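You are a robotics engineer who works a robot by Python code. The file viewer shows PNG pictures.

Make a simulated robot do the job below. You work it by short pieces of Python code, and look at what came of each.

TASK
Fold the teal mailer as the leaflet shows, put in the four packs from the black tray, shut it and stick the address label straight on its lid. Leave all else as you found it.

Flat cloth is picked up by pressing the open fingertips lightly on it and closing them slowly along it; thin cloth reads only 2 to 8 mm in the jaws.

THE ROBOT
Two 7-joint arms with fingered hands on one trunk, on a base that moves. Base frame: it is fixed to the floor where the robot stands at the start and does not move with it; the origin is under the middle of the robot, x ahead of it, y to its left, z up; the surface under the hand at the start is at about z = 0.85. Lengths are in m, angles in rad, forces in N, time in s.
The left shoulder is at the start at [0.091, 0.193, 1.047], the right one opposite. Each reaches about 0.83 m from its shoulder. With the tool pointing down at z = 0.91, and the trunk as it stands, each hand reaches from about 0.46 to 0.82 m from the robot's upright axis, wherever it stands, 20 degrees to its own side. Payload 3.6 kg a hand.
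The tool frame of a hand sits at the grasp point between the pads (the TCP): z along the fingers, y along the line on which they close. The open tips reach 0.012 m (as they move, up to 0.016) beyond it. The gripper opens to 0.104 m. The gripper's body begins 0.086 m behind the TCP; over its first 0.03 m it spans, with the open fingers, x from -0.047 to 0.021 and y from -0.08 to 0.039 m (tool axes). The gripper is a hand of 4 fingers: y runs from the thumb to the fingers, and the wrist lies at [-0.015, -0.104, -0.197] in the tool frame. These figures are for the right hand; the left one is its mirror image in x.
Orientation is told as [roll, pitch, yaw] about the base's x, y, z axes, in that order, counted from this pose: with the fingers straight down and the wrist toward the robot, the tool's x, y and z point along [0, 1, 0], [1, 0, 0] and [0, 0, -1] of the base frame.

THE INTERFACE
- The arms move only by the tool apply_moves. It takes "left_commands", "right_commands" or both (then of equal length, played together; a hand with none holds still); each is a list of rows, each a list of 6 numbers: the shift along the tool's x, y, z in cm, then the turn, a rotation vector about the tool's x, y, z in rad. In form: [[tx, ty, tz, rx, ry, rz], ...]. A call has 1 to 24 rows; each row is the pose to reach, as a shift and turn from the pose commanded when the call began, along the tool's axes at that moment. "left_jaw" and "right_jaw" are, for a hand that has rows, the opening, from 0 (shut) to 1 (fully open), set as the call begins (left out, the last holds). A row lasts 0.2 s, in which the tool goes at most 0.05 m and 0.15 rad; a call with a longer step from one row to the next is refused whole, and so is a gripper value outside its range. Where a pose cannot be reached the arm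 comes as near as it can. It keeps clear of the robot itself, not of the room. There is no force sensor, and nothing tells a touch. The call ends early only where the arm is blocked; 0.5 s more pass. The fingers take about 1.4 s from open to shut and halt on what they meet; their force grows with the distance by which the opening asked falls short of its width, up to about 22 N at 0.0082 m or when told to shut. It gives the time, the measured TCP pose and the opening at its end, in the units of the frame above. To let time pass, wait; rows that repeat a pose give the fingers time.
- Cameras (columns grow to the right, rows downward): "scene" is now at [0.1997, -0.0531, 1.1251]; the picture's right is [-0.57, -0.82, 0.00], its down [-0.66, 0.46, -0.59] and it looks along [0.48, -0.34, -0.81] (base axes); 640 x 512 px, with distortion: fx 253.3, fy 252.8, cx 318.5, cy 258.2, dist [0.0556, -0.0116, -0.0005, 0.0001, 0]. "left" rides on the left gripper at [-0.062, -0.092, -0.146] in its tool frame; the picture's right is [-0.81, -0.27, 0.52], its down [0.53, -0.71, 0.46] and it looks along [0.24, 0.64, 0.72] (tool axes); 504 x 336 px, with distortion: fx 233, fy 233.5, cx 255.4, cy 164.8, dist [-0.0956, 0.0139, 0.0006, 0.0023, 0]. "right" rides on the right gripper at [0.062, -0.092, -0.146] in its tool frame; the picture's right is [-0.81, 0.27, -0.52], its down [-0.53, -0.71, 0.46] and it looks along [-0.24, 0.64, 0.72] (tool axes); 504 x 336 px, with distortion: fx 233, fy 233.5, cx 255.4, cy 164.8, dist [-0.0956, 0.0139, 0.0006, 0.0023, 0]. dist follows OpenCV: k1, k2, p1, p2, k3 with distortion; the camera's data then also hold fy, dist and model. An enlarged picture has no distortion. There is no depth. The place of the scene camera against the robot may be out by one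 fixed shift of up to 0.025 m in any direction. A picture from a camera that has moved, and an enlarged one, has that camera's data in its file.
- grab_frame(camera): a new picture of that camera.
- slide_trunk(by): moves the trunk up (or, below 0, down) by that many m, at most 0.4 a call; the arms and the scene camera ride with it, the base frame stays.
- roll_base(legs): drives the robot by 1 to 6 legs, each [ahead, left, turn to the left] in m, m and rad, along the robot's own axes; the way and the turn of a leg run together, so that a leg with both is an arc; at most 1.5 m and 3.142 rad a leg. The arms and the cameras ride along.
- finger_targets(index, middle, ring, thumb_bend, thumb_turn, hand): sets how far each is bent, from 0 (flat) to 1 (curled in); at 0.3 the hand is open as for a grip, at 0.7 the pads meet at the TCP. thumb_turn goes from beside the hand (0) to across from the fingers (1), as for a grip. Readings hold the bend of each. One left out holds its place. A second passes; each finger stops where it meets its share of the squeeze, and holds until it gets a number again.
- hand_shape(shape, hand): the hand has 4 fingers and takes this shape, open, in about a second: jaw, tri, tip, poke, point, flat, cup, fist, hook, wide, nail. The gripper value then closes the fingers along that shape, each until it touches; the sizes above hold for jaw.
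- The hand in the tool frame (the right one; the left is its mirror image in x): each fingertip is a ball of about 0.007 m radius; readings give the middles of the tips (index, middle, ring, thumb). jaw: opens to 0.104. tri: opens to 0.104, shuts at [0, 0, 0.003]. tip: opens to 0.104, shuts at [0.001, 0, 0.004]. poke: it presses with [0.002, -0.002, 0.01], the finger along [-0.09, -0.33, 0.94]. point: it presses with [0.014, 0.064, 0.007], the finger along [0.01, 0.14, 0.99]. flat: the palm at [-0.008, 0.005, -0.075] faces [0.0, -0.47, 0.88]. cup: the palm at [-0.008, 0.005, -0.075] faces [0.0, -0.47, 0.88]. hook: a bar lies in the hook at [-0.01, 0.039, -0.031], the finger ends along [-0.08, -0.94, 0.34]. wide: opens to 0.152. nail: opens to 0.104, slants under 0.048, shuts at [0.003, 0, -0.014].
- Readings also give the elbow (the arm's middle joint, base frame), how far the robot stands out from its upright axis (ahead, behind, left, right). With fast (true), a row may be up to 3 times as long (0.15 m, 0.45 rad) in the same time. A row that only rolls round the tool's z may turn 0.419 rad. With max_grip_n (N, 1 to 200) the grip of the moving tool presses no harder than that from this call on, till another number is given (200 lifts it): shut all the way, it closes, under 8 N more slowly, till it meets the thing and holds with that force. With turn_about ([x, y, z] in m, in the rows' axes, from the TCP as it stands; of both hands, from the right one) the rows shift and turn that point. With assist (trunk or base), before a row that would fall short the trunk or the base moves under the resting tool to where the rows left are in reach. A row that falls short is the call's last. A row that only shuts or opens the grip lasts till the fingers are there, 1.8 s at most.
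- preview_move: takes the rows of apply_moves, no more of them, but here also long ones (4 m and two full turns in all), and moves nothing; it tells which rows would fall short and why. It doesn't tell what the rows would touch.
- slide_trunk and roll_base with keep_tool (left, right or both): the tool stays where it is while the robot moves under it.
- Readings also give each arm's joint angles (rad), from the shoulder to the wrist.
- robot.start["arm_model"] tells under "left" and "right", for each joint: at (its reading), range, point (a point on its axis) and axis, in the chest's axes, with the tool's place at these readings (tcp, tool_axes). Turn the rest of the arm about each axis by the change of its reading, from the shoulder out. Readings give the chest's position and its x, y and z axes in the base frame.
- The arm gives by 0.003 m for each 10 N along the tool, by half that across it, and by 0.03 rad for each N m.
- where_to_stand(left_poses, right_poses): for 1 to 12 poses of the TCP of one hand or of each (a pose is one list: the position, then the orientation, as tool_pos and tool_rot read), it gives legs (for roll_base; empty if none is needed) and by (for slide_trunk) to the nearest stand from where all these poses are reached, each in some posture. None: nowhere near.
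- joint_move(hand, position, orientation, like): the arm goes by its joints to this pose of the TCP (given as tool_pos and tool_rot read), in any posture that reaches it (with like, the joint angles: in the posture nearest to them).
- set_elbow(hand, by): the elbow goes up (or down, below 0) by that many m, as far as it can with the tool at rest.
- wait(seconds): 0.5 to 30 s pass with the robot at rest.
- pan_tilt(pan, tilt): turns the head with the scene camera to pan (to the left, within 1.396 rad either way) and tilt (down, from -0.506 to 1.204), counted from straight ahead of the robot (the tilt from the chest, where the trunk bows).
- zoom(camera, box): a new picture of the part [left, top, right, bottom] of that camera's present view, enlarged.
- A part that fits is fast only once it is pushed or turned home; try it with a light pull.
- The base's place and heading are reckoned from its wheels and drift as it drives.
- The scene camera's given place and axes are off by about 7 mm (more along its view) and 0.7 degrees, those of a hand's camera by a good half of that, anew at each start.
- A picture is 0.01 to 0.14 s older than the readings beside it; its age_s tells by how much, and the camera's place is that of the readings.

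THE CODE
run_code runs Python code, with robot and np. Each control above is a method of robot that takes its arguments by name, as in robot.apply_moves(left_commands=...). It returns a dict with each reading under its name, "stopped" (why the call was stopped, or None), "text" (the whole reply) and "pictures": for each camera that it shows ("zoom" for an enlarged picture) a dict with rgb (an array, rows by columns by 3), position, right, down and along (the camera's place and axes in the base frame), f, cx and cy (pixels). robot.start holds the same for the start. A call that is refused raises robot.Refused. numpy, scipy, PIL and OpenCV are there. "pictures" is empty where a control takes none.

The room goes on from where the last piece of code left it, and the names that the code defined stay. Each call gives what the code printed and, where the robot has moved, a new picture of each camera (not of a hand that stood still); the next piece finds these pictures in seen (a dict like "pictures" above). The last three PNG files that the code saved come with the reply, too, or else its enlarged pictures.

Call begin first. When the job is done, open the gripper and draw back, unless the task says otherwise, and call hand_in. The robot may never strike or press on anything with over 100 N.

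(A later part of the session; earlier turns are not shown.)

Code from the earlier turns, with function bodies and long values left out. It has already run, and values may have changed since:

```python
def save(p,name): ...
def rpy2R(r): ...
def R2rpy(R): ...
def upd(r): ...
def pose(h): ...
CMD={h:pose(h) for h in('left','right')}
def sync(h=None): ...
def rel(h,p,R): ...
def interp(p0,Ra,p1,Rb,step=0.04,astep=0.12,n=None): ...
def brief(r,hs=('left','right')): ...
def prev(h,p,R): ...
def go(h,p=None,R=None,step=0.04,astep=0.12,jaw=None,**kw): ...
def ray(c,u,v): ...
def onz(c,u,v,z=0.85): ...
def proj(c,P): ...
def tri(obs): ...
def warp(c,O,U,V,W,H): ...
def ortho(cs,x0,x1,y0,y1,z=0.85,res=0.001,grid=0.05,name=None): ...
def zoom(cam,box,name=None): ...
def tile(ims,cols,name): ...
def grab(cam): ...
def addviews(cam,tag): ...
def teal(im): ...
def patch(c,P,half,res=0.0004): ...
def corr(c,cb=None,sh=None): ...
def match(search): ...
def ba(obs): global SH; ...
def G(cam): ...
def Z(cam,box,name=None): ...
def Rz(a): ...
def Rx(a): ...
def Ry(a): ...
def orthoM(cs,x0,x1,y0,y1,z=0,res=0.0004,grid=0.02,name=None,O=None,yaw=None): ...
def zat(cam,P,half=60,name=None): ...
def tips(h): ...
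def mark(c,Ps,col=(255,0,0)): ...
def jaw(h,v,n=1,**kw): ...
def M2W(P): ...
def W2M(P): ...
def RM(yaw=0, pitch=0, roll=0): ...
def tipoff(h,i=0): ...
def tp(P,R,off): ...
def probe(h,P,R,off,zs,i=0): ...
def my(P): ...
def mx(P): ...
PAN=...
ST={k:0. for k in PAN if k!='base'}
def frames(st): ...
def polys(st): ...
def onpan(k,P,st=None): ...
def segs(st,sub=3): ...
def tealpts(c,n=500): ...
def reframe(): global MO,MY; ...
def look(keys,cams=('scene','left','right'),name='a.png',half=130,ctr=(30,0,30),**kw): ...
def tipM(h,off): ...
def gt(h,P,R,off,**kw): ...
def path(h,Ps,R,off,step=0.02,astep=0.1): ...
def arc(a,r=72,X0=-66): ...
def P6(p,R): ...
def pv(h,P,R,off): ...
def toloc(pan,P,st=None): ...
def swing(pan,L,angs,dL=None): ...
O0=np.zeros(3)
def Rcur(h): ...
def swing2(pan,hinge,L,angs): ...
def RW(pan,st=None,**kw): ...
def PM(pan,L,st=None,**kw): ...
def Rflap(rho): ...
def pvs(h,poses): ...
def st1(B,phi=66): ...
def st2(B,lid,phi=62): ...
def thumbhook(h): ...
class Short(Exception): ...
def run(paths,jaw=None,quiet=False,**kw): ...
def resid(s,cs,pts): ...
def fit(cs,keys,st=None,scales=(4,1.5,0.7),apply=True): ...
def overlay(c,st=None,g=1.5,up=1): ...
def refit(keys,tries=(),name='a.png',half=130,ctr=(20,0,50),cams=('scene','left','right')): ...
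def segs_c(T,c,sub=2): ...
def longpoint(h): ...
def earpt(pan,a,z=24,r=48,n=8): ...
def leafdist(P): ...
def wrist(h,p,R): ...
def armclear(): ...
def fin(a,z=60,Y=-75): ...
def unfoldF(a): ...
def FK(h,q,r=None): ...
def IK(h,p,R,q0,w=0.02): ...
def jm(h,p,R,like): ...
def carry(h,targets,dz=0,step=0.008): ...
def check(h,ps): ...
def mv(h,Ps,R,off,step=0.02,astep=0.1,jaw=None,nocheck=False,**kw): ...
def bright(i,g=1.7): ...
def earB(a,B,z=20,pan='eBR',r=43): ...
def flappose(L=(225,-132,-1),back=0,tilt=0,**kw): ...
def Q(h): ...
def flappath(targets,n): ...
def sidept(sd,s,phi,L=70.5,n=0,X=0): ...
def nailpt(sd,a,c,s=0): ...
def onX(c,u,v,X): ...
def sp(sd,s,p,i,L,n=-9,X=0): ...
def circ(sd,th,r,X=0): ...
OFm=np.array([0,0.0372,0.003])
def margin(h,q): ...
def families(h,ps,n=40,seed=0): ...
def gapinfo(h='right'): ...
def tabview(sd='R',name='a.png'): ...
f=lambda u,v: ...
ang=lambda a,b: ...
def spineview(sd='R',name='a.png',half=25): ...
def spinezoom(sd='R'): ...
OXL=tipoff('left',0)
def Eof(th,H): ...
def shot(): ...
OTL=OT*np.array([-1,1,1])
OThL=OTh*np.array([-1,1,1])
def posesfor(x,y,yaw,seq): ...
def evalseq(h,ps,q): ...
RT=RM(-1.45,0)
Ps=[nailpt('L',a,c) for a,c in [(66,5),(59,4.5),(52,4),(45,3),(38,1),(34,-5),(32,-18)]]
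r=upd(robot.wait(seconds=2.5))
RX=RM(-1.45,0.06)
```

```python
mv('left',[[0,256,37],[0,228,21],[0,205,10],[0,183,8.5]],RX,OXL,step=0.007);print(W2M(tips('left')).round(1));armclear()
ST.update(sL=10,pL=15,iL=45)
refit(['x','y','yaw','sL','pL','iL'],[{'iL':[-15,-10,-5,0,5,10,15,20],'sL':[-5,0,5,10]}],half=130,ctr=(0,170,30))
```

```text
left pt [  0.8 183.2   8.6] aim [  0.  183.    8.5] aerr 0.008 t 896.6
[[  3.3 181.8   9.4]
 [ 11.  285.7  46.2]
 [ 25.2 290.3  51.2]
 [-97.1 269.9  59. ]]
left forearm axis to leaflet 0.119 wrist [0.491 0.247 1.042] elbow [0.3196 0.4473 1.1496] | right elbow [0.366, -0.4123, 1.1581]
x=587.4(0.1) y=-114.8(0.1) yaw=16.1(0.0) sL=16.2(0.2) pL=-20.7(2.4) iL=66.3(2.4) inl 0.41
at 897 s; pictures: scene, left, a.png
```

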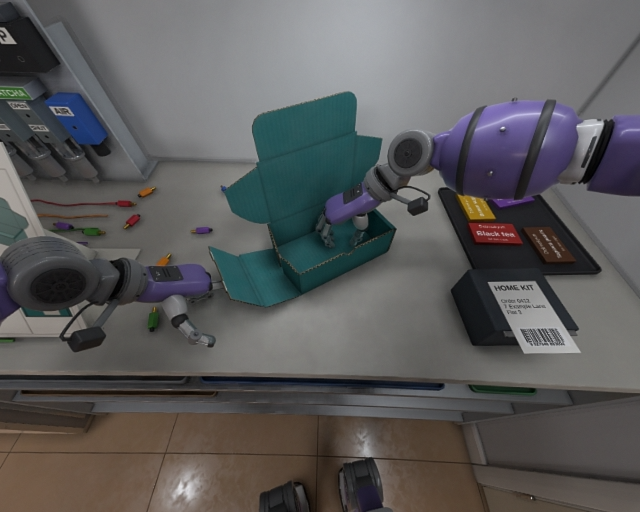

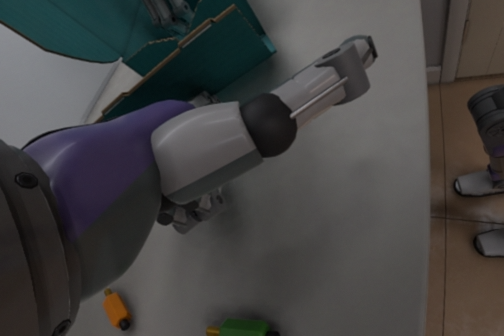

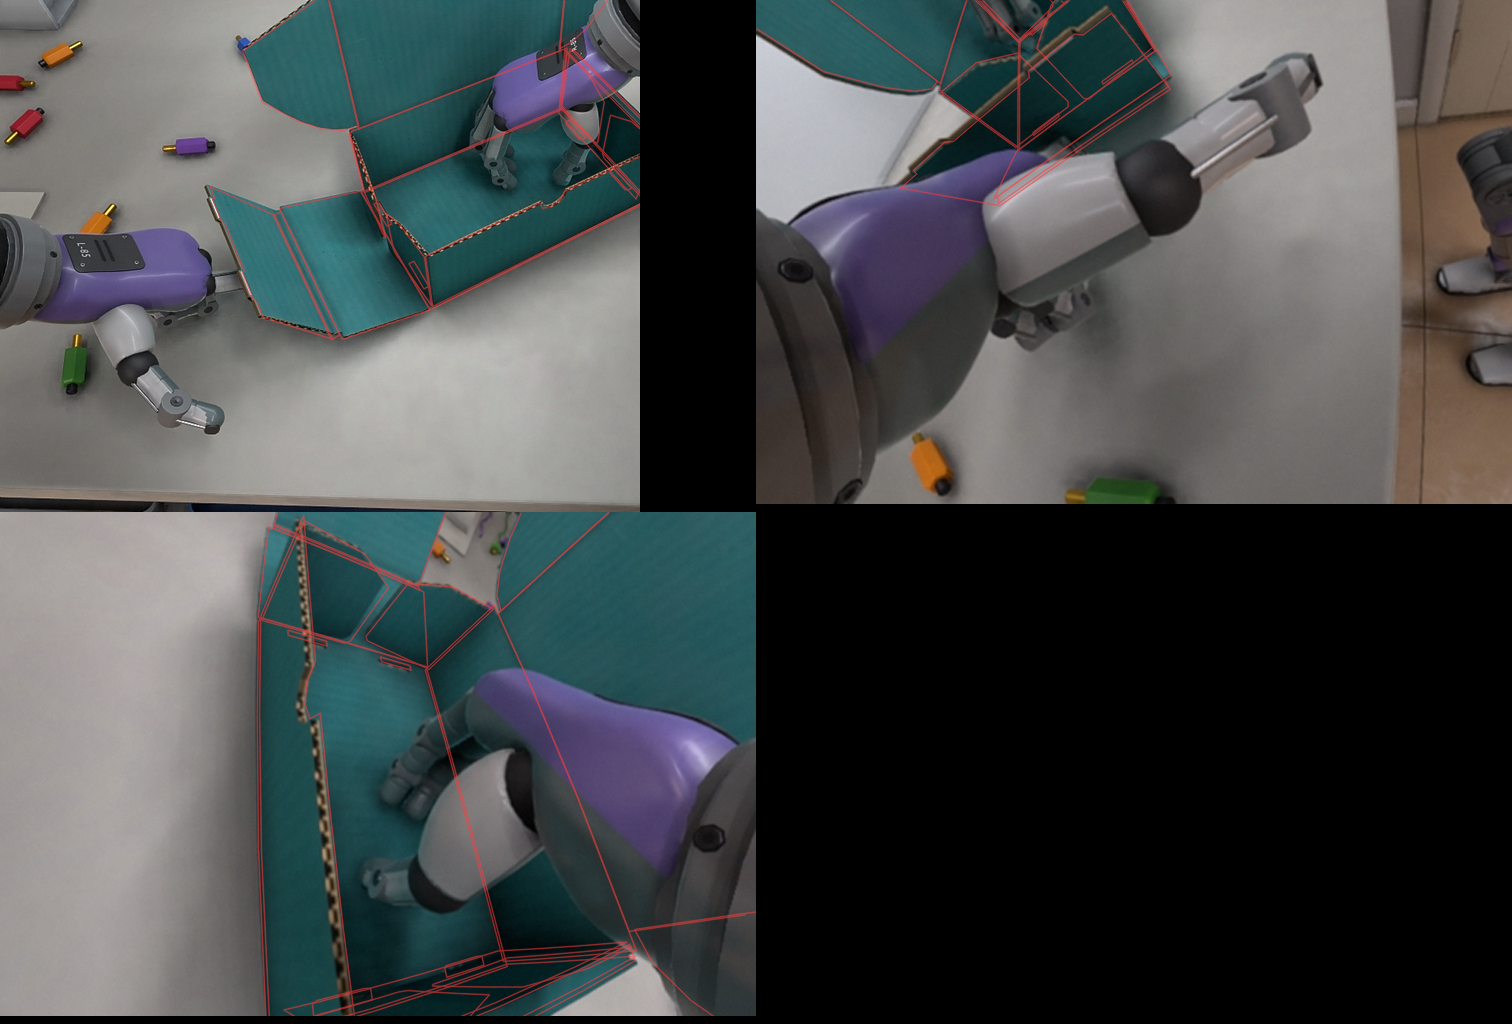

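```python
mv('left',[circ('L',*a) for a in [(10,72),(18,68),(28,65),(40,62),(52,61),(60,60)]],RX,OXL,step=0.006);print(W2M(tips('left')).round(1))
ST.update(sL=68,pL=0,iL=40)
refit(['x','y','yaw','sL','iL','eFL','eBL','F'],[{'iL':[-10,-5,0,5,10],'sL':[-5,0,5]}],half=130,ctr=(0,120,50))
```

```text
left pt [ -1.8 137.4  51.8] aim [  0. 138.  51.] aerr 0.007 t 899.8
[[ -5.2 139.2  48.1]
 [  8.4 239.6  89.8]
 [ 22.7 244.2  94.9]
 [-99.7 223.9 102.4]]
x=587.4(0.1) y=-115.7(0.1) yaw=16.2(0.1) sL=63.1(0.2) iL=38.2(0.5) eFL=93.7(1.1) eBL=90.4(0.6) F=91.3(0.1) inl 0.47
at 900 s; pictures: scene, left, a.png
```

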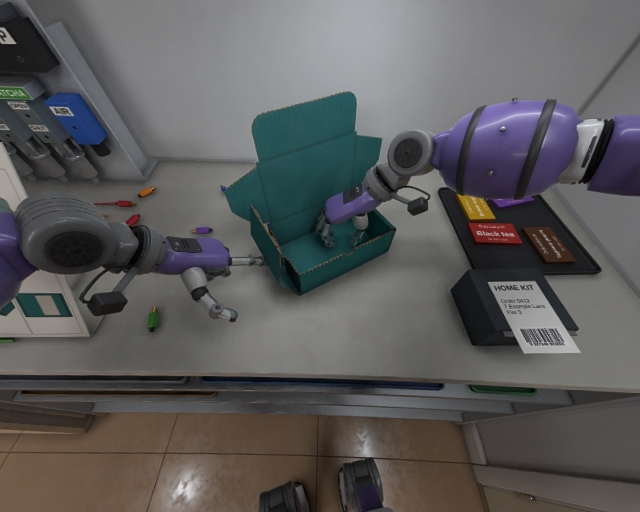

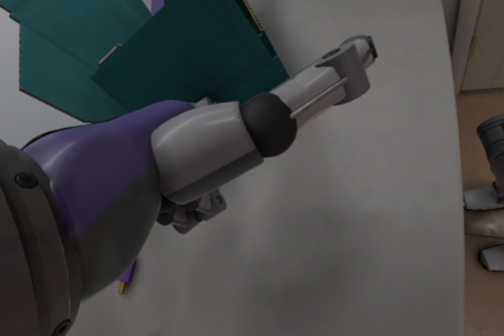

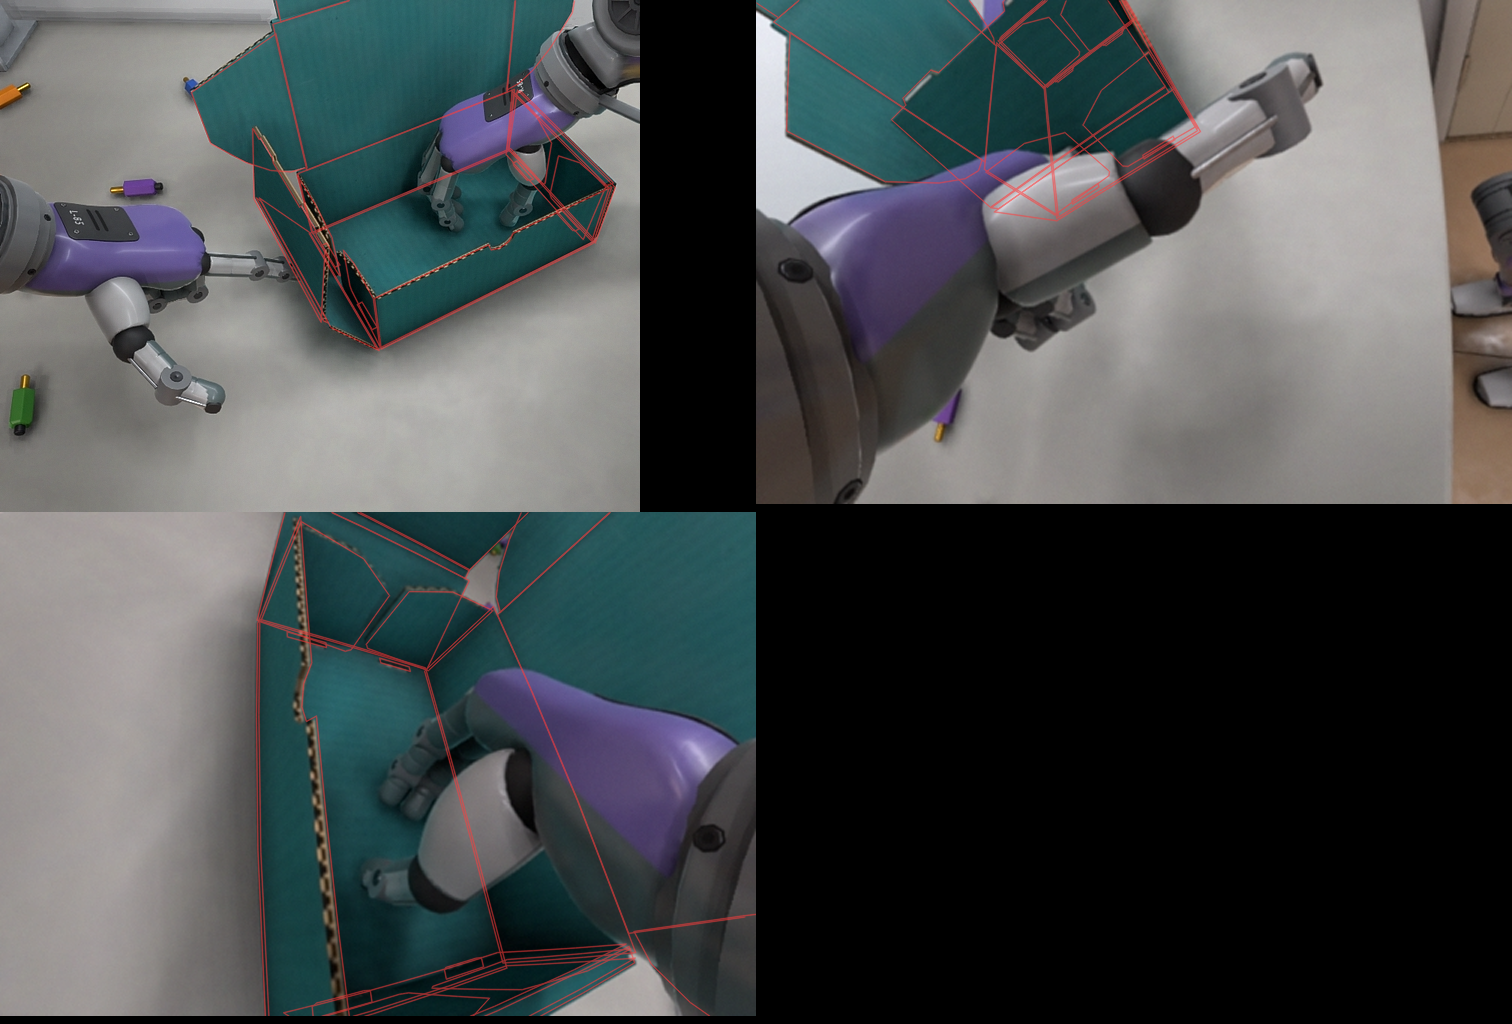

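```python
reframe();RX=RM(-1.45,0.06)
mv('left',[circ('L',*a) for a in [(66,60),(73,61),(81,62)]],RX,OXL,step=0.006);print(W2M(tips('left')).round(1))
ST.update(sL=87,pL=0,iL=39)
refit(['x','y','yaw','sL','iL','F'],[{'iL':[-10,-5,0,5,10],'sL':[-5,0,5]}],half=130,ctr=(0,90,60))
```

```text
left pt [  0.6 117.1  63.5] aim [  0.  117.7  60.2] aerr 0.008 t 902.3
[[ -3.1 118.7  61.7]
 [ 10.4 219.7 100.8]
 [ 24.6 224.4 105.8]
 [-97.6 203.4 113.9]]
x=587.5(0.1) y=-116.6(0.1) yaw=16.6(0.1) sL=84.9(0.3) iL=40.1(0.4) F=90.9(0.1) inl 0.38
at 903 s; pictures: scene, left, a.png
```

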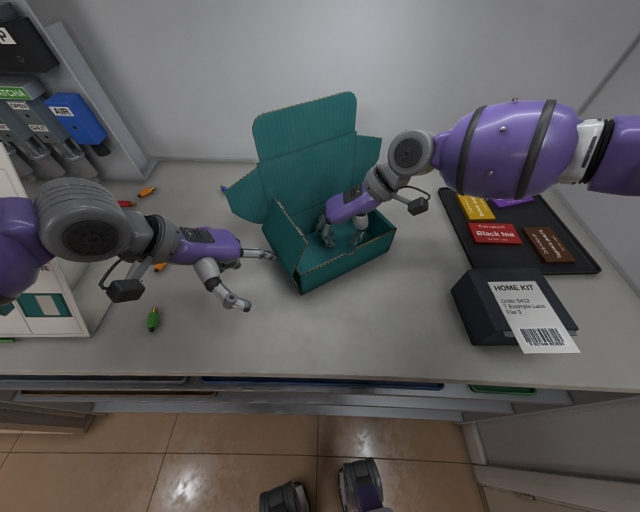

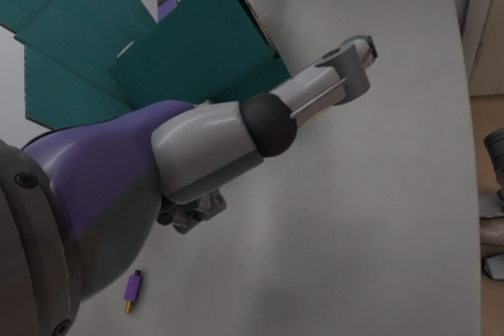

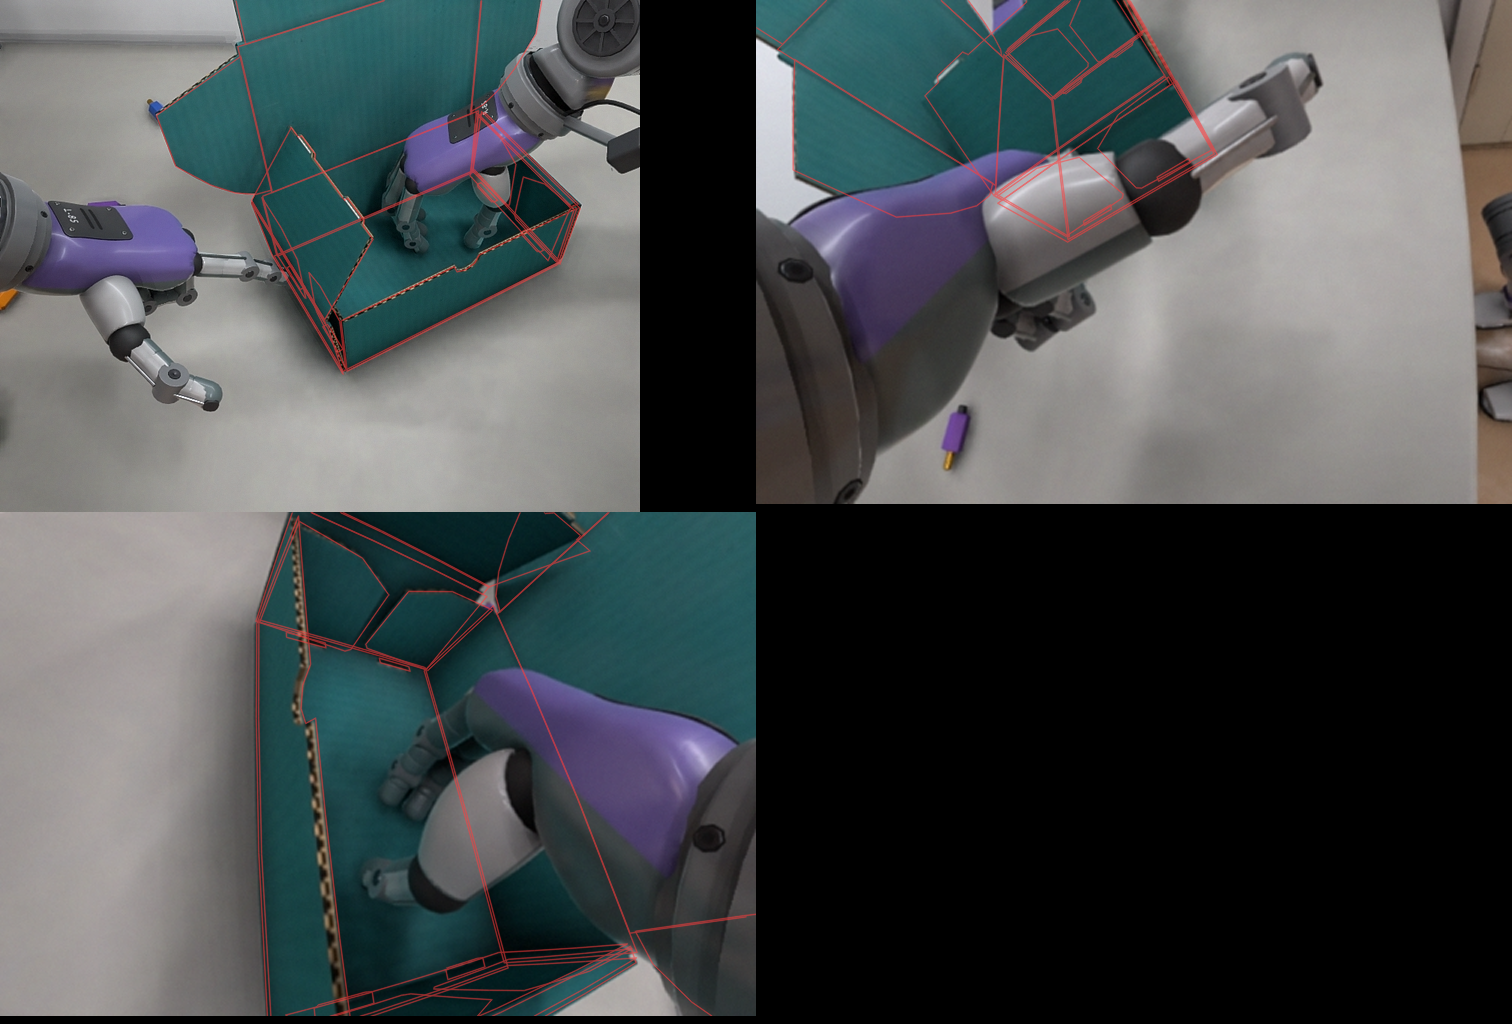

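```python
reframe();RX=RM(-1.45,0.06)
mv('left',[circ('L',85.5,61)],RX,OXL,step=0.004);print(W2M(tips('left'))[0].round(1))
ST.update(sL=89)
refit(['x','y','yaw','sL','iL','F'],name=None,half=130,ctr=(0,90,60))
mv('left',[circ('L',*a) for a in [(73,60),(60,61),(48,64),(42,80)]]+[[0,215,80],[0,225,125]],RX,OXL,step=0.012)
upd(robot.hand_shape(shape='jaw',hand='left'));jaw('left',0.58,n=3);r=upd(robot.wait(seconds=1.0));print(r['left_fingertips'],r['left_bend'])
ST.update(sL=58)
refit(['x','y','yaw','sL','iL','F','B','lid'],[{'sL':[-6,-3,0,3,6]}],half=130,ctr=(0,110,60));armclear()
```

```text
left pt [  1.7 113.6  61.7] aim [  0.  112.8  59.8] aerr 0.006 t 903.5
[ -2.7 113.   61.7]
x=587.4(0.1) y=-120.1(0.1) yaw=18.6(0.1) sL=93.0(0.3) iL=35.8(0.5) F=90.6(0.1) inl 0.43
left pt [  0.1 224.9 125. ] aim [  0 225 125] aerr 0.006 t 908.1
[[-0.0056, 0.0372, 0.0047], [0.0106, 0.0372, 0.0038], [0.0272, 0.0383, 0.0013], [-0.0004, -0.0382, 0.0031]] [0.47, 0.47, 0.47, 0.47, 1.0]
x=586.5(0.1) y=-120.8(0.1) yaw=18.7(0.1) sL=58.5(0.2) iL=38.8(0.6) F=91.1(0.1) B=86.2(0.3) lid=-0.0(0.5) inl 0.54
left forearm axis to leaflet 0.175 wrist [0.474 0.283 1.16 ] elbow [0.2664 0.4837 1.1905] | right elbow [0.3674, -0.4094, 1.1526]
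at 912 s; pictures: scene, left, a.png
```

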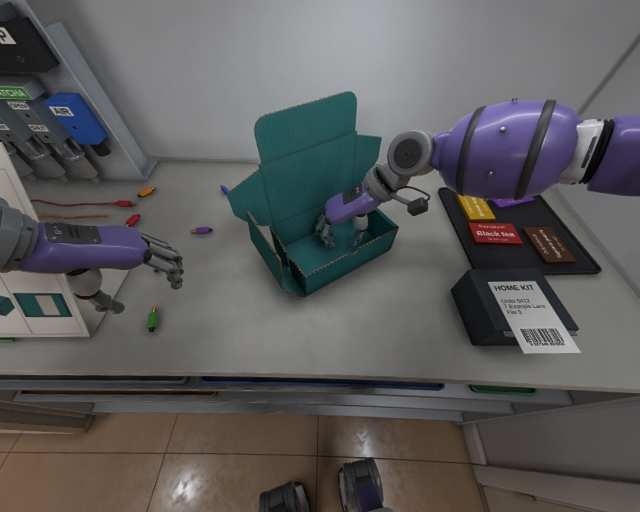

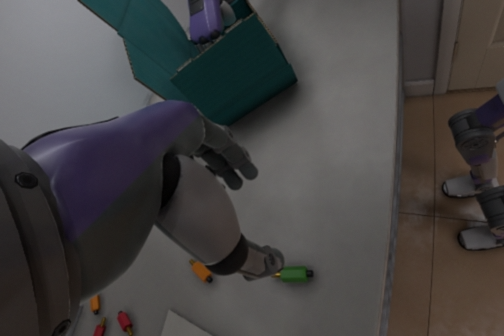

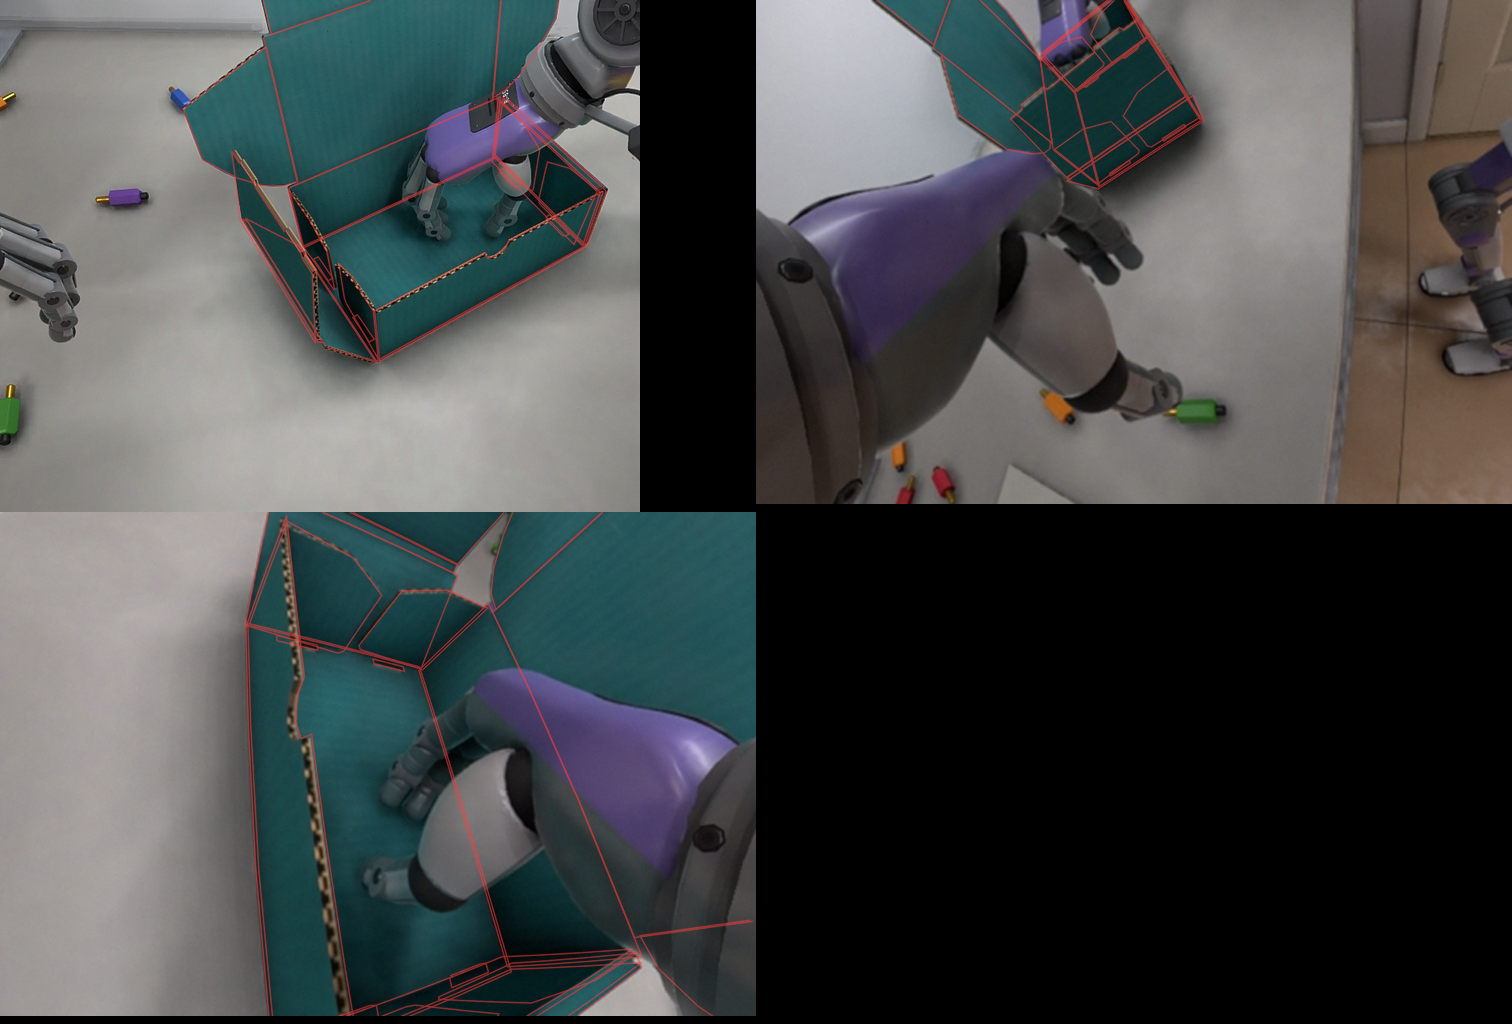

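```python
print(PAN['iL'][3],PAN['pL'][3])
p=tipM('right',O0);Rr=CMD['right'][1]
mv('right',[[p[0],p[1],22]],Rr,O0,step=0.008)
refit(['x','y','yaw','sL','iL'],name=None,half=130,ctr=(0,110,60));reframe()
RH=RM(1.05,0.03)
mv('right',[[-4,-39,22],[-4,-39,6]],RH,O0,step=0.008)
RF=RM(-1.57,-0.45)
mv('left',[[-6,230,135],[-6,175,122]],RF,OFm,step=0.02);print(W2M(tips('left')).round(1));armclear()
refit(['x','y','yaw','sL','iL','F'],half=130,ctr=(0,110,60))
```

```text
[(63.5, 187), (60.5, 257.5), (48, 257.5), (46, 260.5), (24, 260.5), (22, 257.5), (-22, 257.5), (-24, 260.5), (-46, 260.5), (-48, 257.5), (-60.5, 257.5), (-63.5, 187)] [(63.5, 180.5), (63.5, 187), (-63.5, 187), (-63.5, 180.5)]
right pt [ -3.2 -30.8  24. ] aim [ -2.1 -30.8  22. ] aerr 0.003 t 912.6
x=586.6(0.1) y=-121.1(0.1) yaw=18.9(0.1) sL=59.5(0.2) iL=36.0(0.6) inl 0.56
right pt [ -3.7 -36.4  12.9] aim [ -4 -39   6] aerr 0.010 t 914.0
left pt [ -6.6 175.2 120.8] aim [ -6 175 122] aerr 0.008 t 916.3
[[-12.2 174.5 119.3]
 [  4.  174.9 120.1]
 [ 20.6 174.9 122.8]
 [ -6.8 242.9  87.4]]
left forearm axis to leaflet 0.153 wrist [0.469 0.251 1.088] elbow [0.2939 0.4691 1.1638] | right elbow [0.3665, -0.415, 1.1527]
x=585.8(0.1) y=-121.6(0.1) yaw=18.8(0.1) sL=59.5(0.3) iL=36.0(0.6) F=90.7(0.1) inl 0.53
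at 916 s; pictures: scene, right, left, a.png
```

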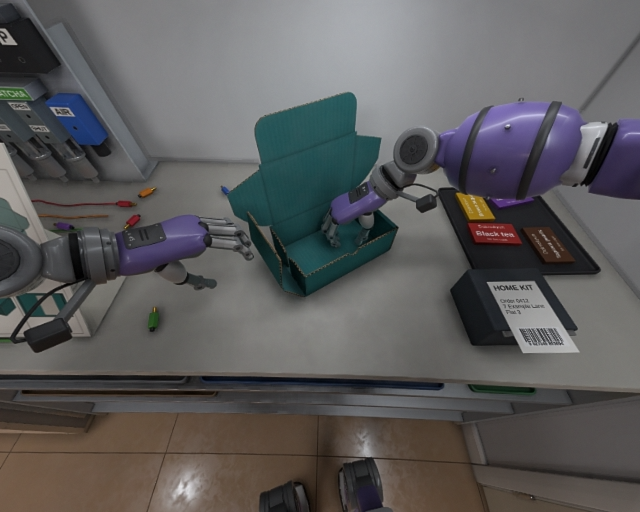

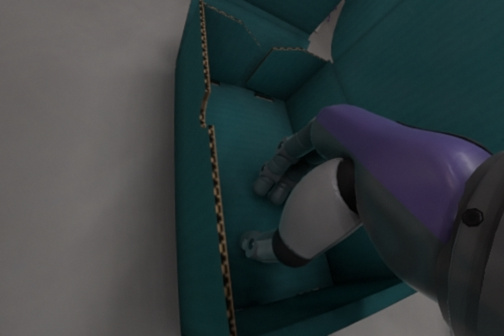

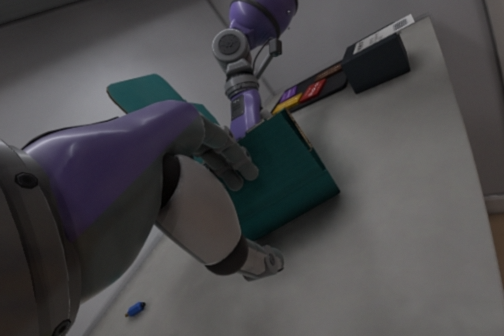

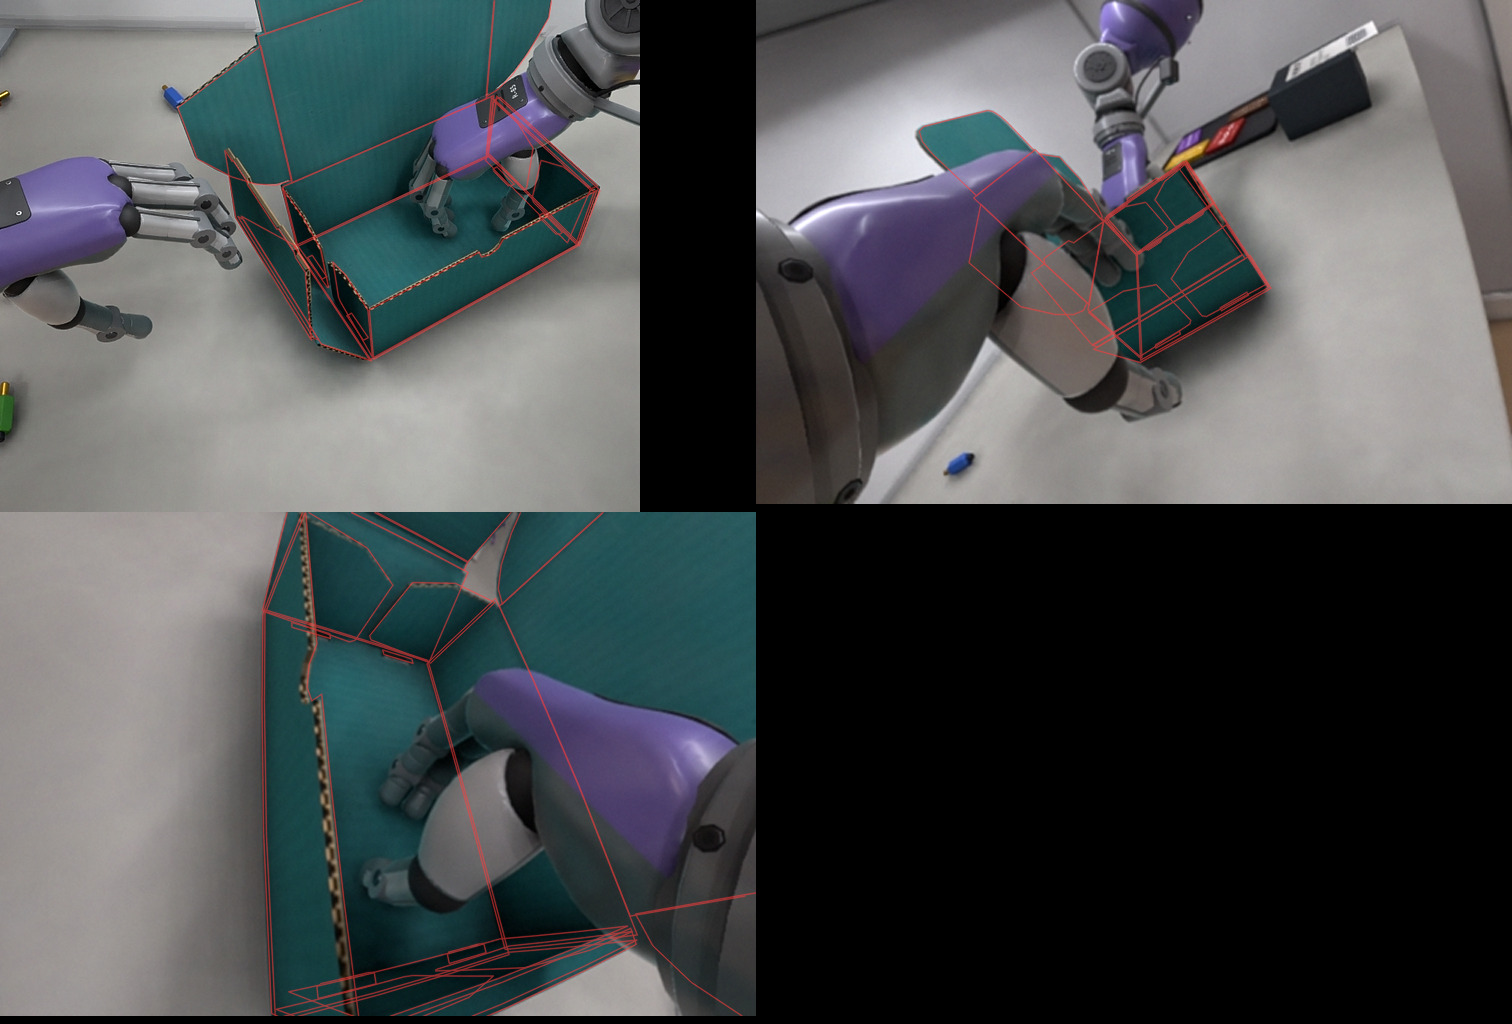

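```python
reframe();RF=RM(-1.57,-0.45)
mv('left',[[-6,144,114],[-6,115,112],[-6,88,103]],RF,OFm,step=0.006);print(W2M(tips('left')).round(1))
ST.update(sL=88,pL=30,iL=40)
refit(['x','y','yaw','sL','pL','iL','F'],[{'sL':[-12,-8,-4,0,3],'iL':[-20,-10,0,10,20]}],half=130,ctr=(0,80,60))
```

```text
left pt [ -8.6  87.7 105.8] aim [ -6  88 103] aerr 0.010 t 920.0
[[-14.3  87.7 104.1]
 [  2.7  86.7 105.4]
 [ 18.6  87.4 107.7]
 [ -8.9 155.2  72.3]]
x=586.2(0.1) y=-121.7(0.1) yaw=18.8(0.1) sL=90.4(0.4) pL=42.7(3.4) iL=14.8(3.4) F=90.9(0.1) inl 0.49
at 920 s; pictures: scene, left, a.png
```

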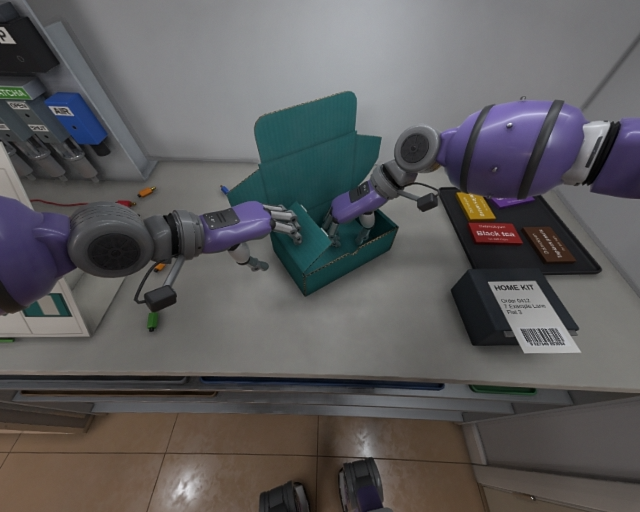

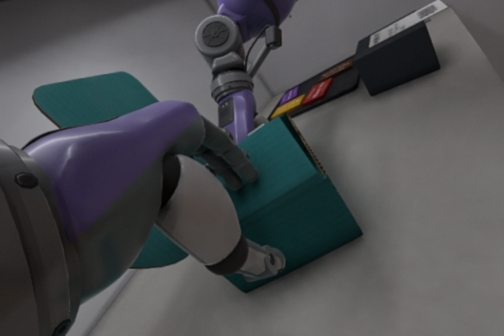

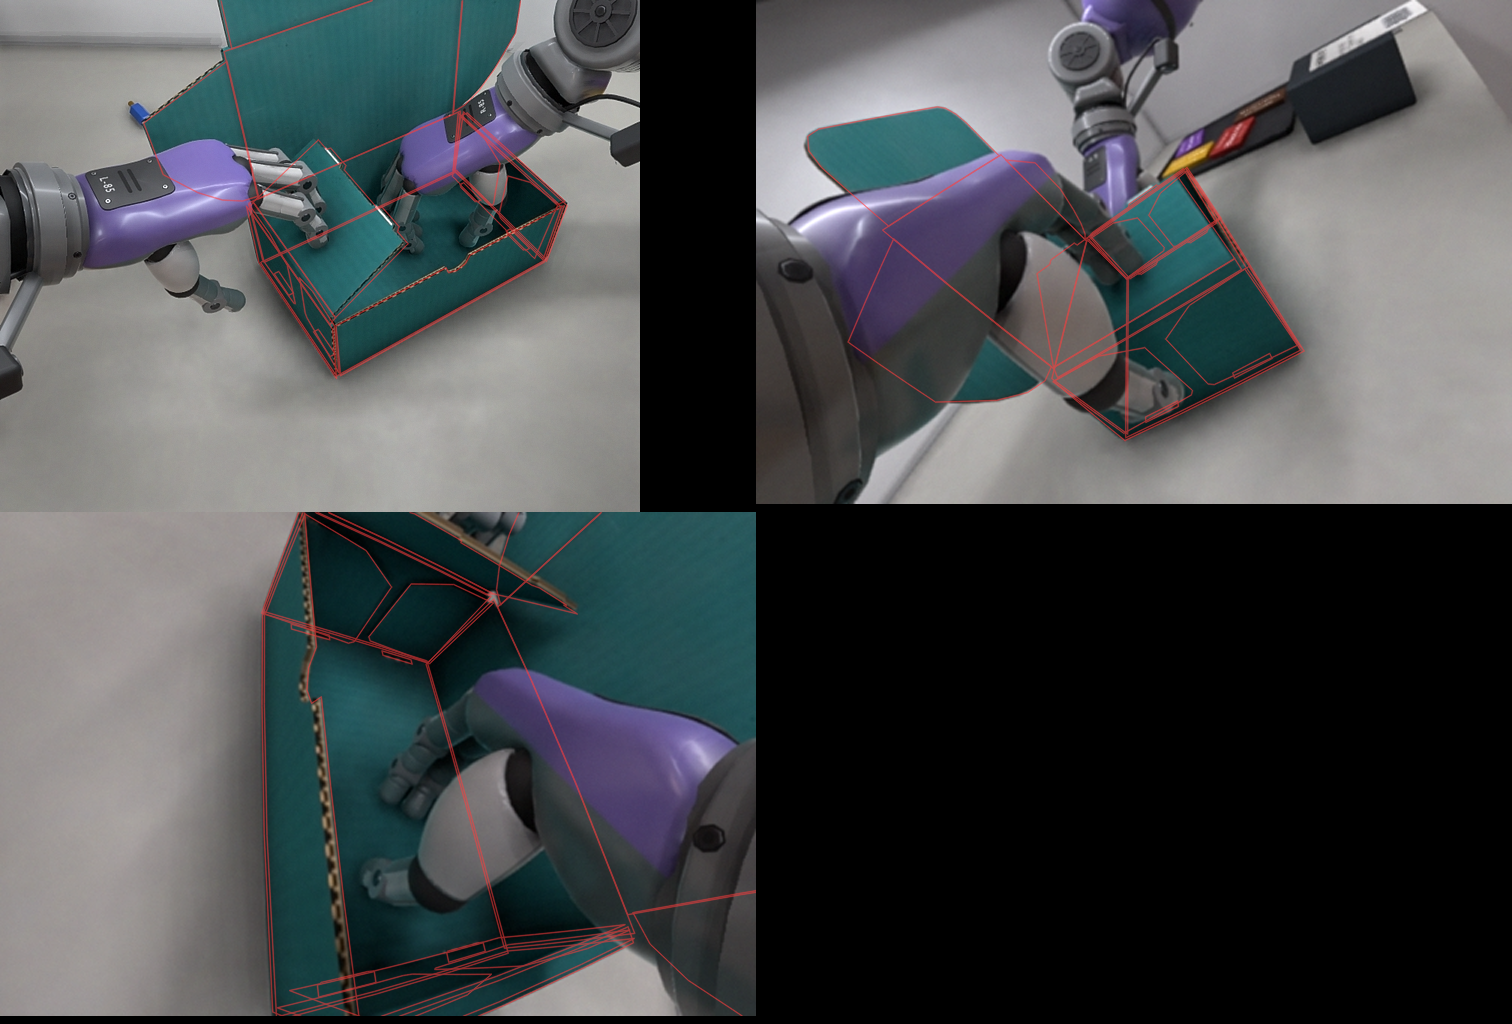

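```python
mv('left',[[-6,69,88]],RF,OFm,step=0.005);print(W2M(tips('left')).round(1))
r=upd(robot.finger_targets(thumb_bend=0.63,hand='left'));print(r['left_fingertips'],r['left_bend']);print(W2M(tips('left')).round(1))
p=tipM('left',OThL);print(p)
mv('left',[[p[0],117.5,62],[p[0],117.5,50]],[RM(-1.57,-0.42),RM(-1.57,-0.22)],OThL,step=0.004,astep=0.04);print(W2M(tips('left')).round(1))
ST.update(sL=90,pL=55,iL=65)
refit(['x','y','yaw','sL','pL','iL','F'],[{'pL':[-10,0,10],'iL':[-30,-20,-10,0,10,20]}],half=130,ctr=(0,60,50))
```

```text
left pt [-7.8 68.7 90.9] aim [-6 69 88] aerr 0.009 t 921.5
[[-13.6  69.   90.4]
 [  3.5  67.7  90.6]
 [ 19.4  68.4  92.9]
 [ -8.1 136.2  57.4]]
[[-0.0058, 0.0367, 0.0033], [0.0113, 0.0379, 0.0037], [0.0272, 0.0383, 0.0013], [-0.002, -0.0187, 0.0029]] [0.47, 0.46, 0.47, 0.63, 1.0]
[[-14.   69.4  89.8]
 [  3.1  68.1  90. ]
 [ 19.   68.8  92.3]
 [-10.1 119.2  65.6]]
[ -9.3389 117.842   64.7385]
left pt [-11.6 117.8  49.5] aim [ -9.3 117.5  50. ] aerr 0.005 t 924.2
[[-14.2  65.4  60.8]
 [  2.6  63.1  61.5]
 [ 18.8  64.2  63.2]
 [-10.3 119.5  48.9]]
x=586.3(0.1) y=-121.5(0.1) yaw=18.9(0.1) sL=88.9(0.3) pL=58.4(2.7) iL=63.7(2.8) F=90.7(0.1) inl 0.40
at 924 s; pictures: scene, left, a.png
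```

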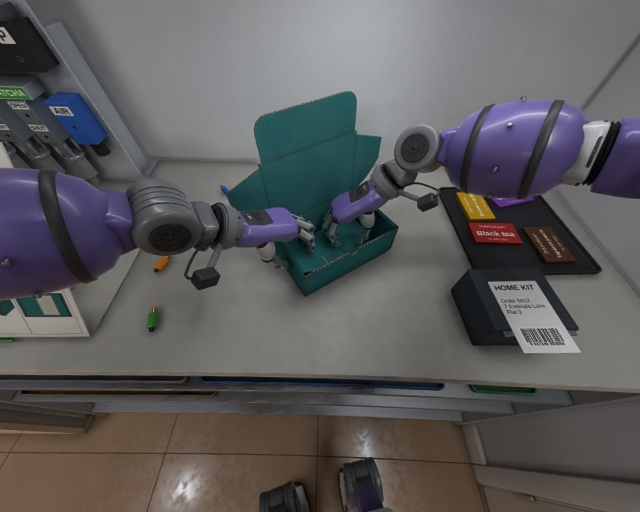

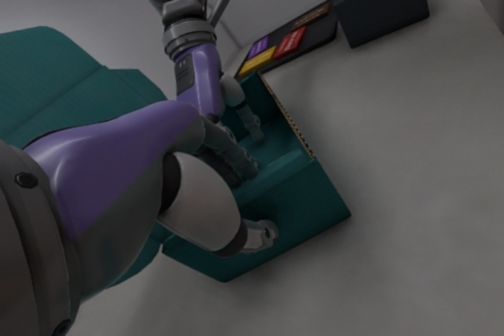

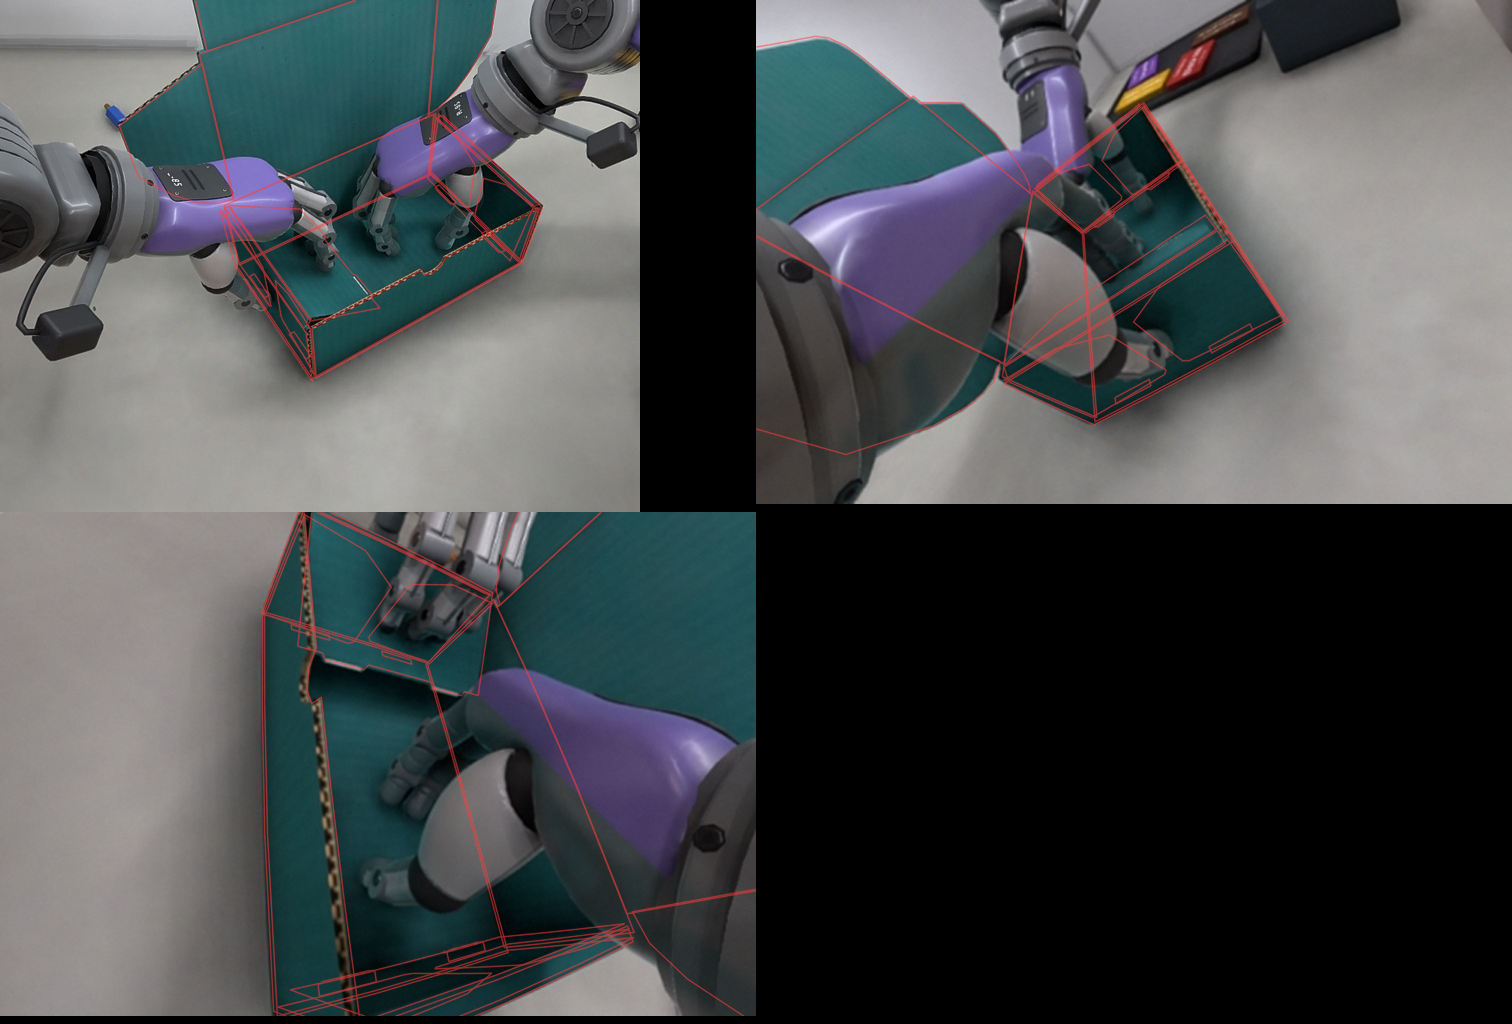

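```python
RV=RM(-1.57,0)
mv('left',[[p[0],117.5,36],[p[0],116,27]],[RV,RV],OThL,step=0.004,astep=0.04);print(W2M(tips('left')).round(1))
X0=tipM('left',O0)[0];print(tipM('left',O0))
mv('left',[[X0,95.5,21]],RV,O0,step=0.004,jaw=0.26);jaw('left',0.26,n=2);gapinfo('left')
ST.update(sL=90,pL=70,iL=90)
refit(['x','y','yaw','sL','pL','iL'],[{'pL':[-10,0,10],'iL':[-20,-10,0,10,20]}],half=130,ctr=(0,60,50))
tabview('L','b.png')
```

```text
left pt [-11.1 116.5  28.3] aim [ -9.3 116.   27. ] aerr 0.006 t 926.5
[[-13.4  62.   27. ]
 [  2.9  61.1  27. ]
 [ 19.3  61.3  30. ]
 [ -9.6 117.1  29. ]]
[-6.0254 99.1026 29.7   ]
left pt [-7.1 96.7 23.5] aim [-6.  95.5 21. ] aerr 0.004 t 927.6
tips Y [ 75.9  73.3  74.2 111.9] Z [18.1 19.2 21.4 19.6] d [36.  38.6 37.7] [0.58, 0.56, 0.56, 0.63, 1.0] 0.0319
x=588.5(0.1) y=-124.1(0.1) yaw=18.9(0.1) sL=89.0(0.3) pL=64.1(3.3) iL=65.4(3.4) inl 0.34
at 929 s; pictures: scene, left, a.png, b.png
```

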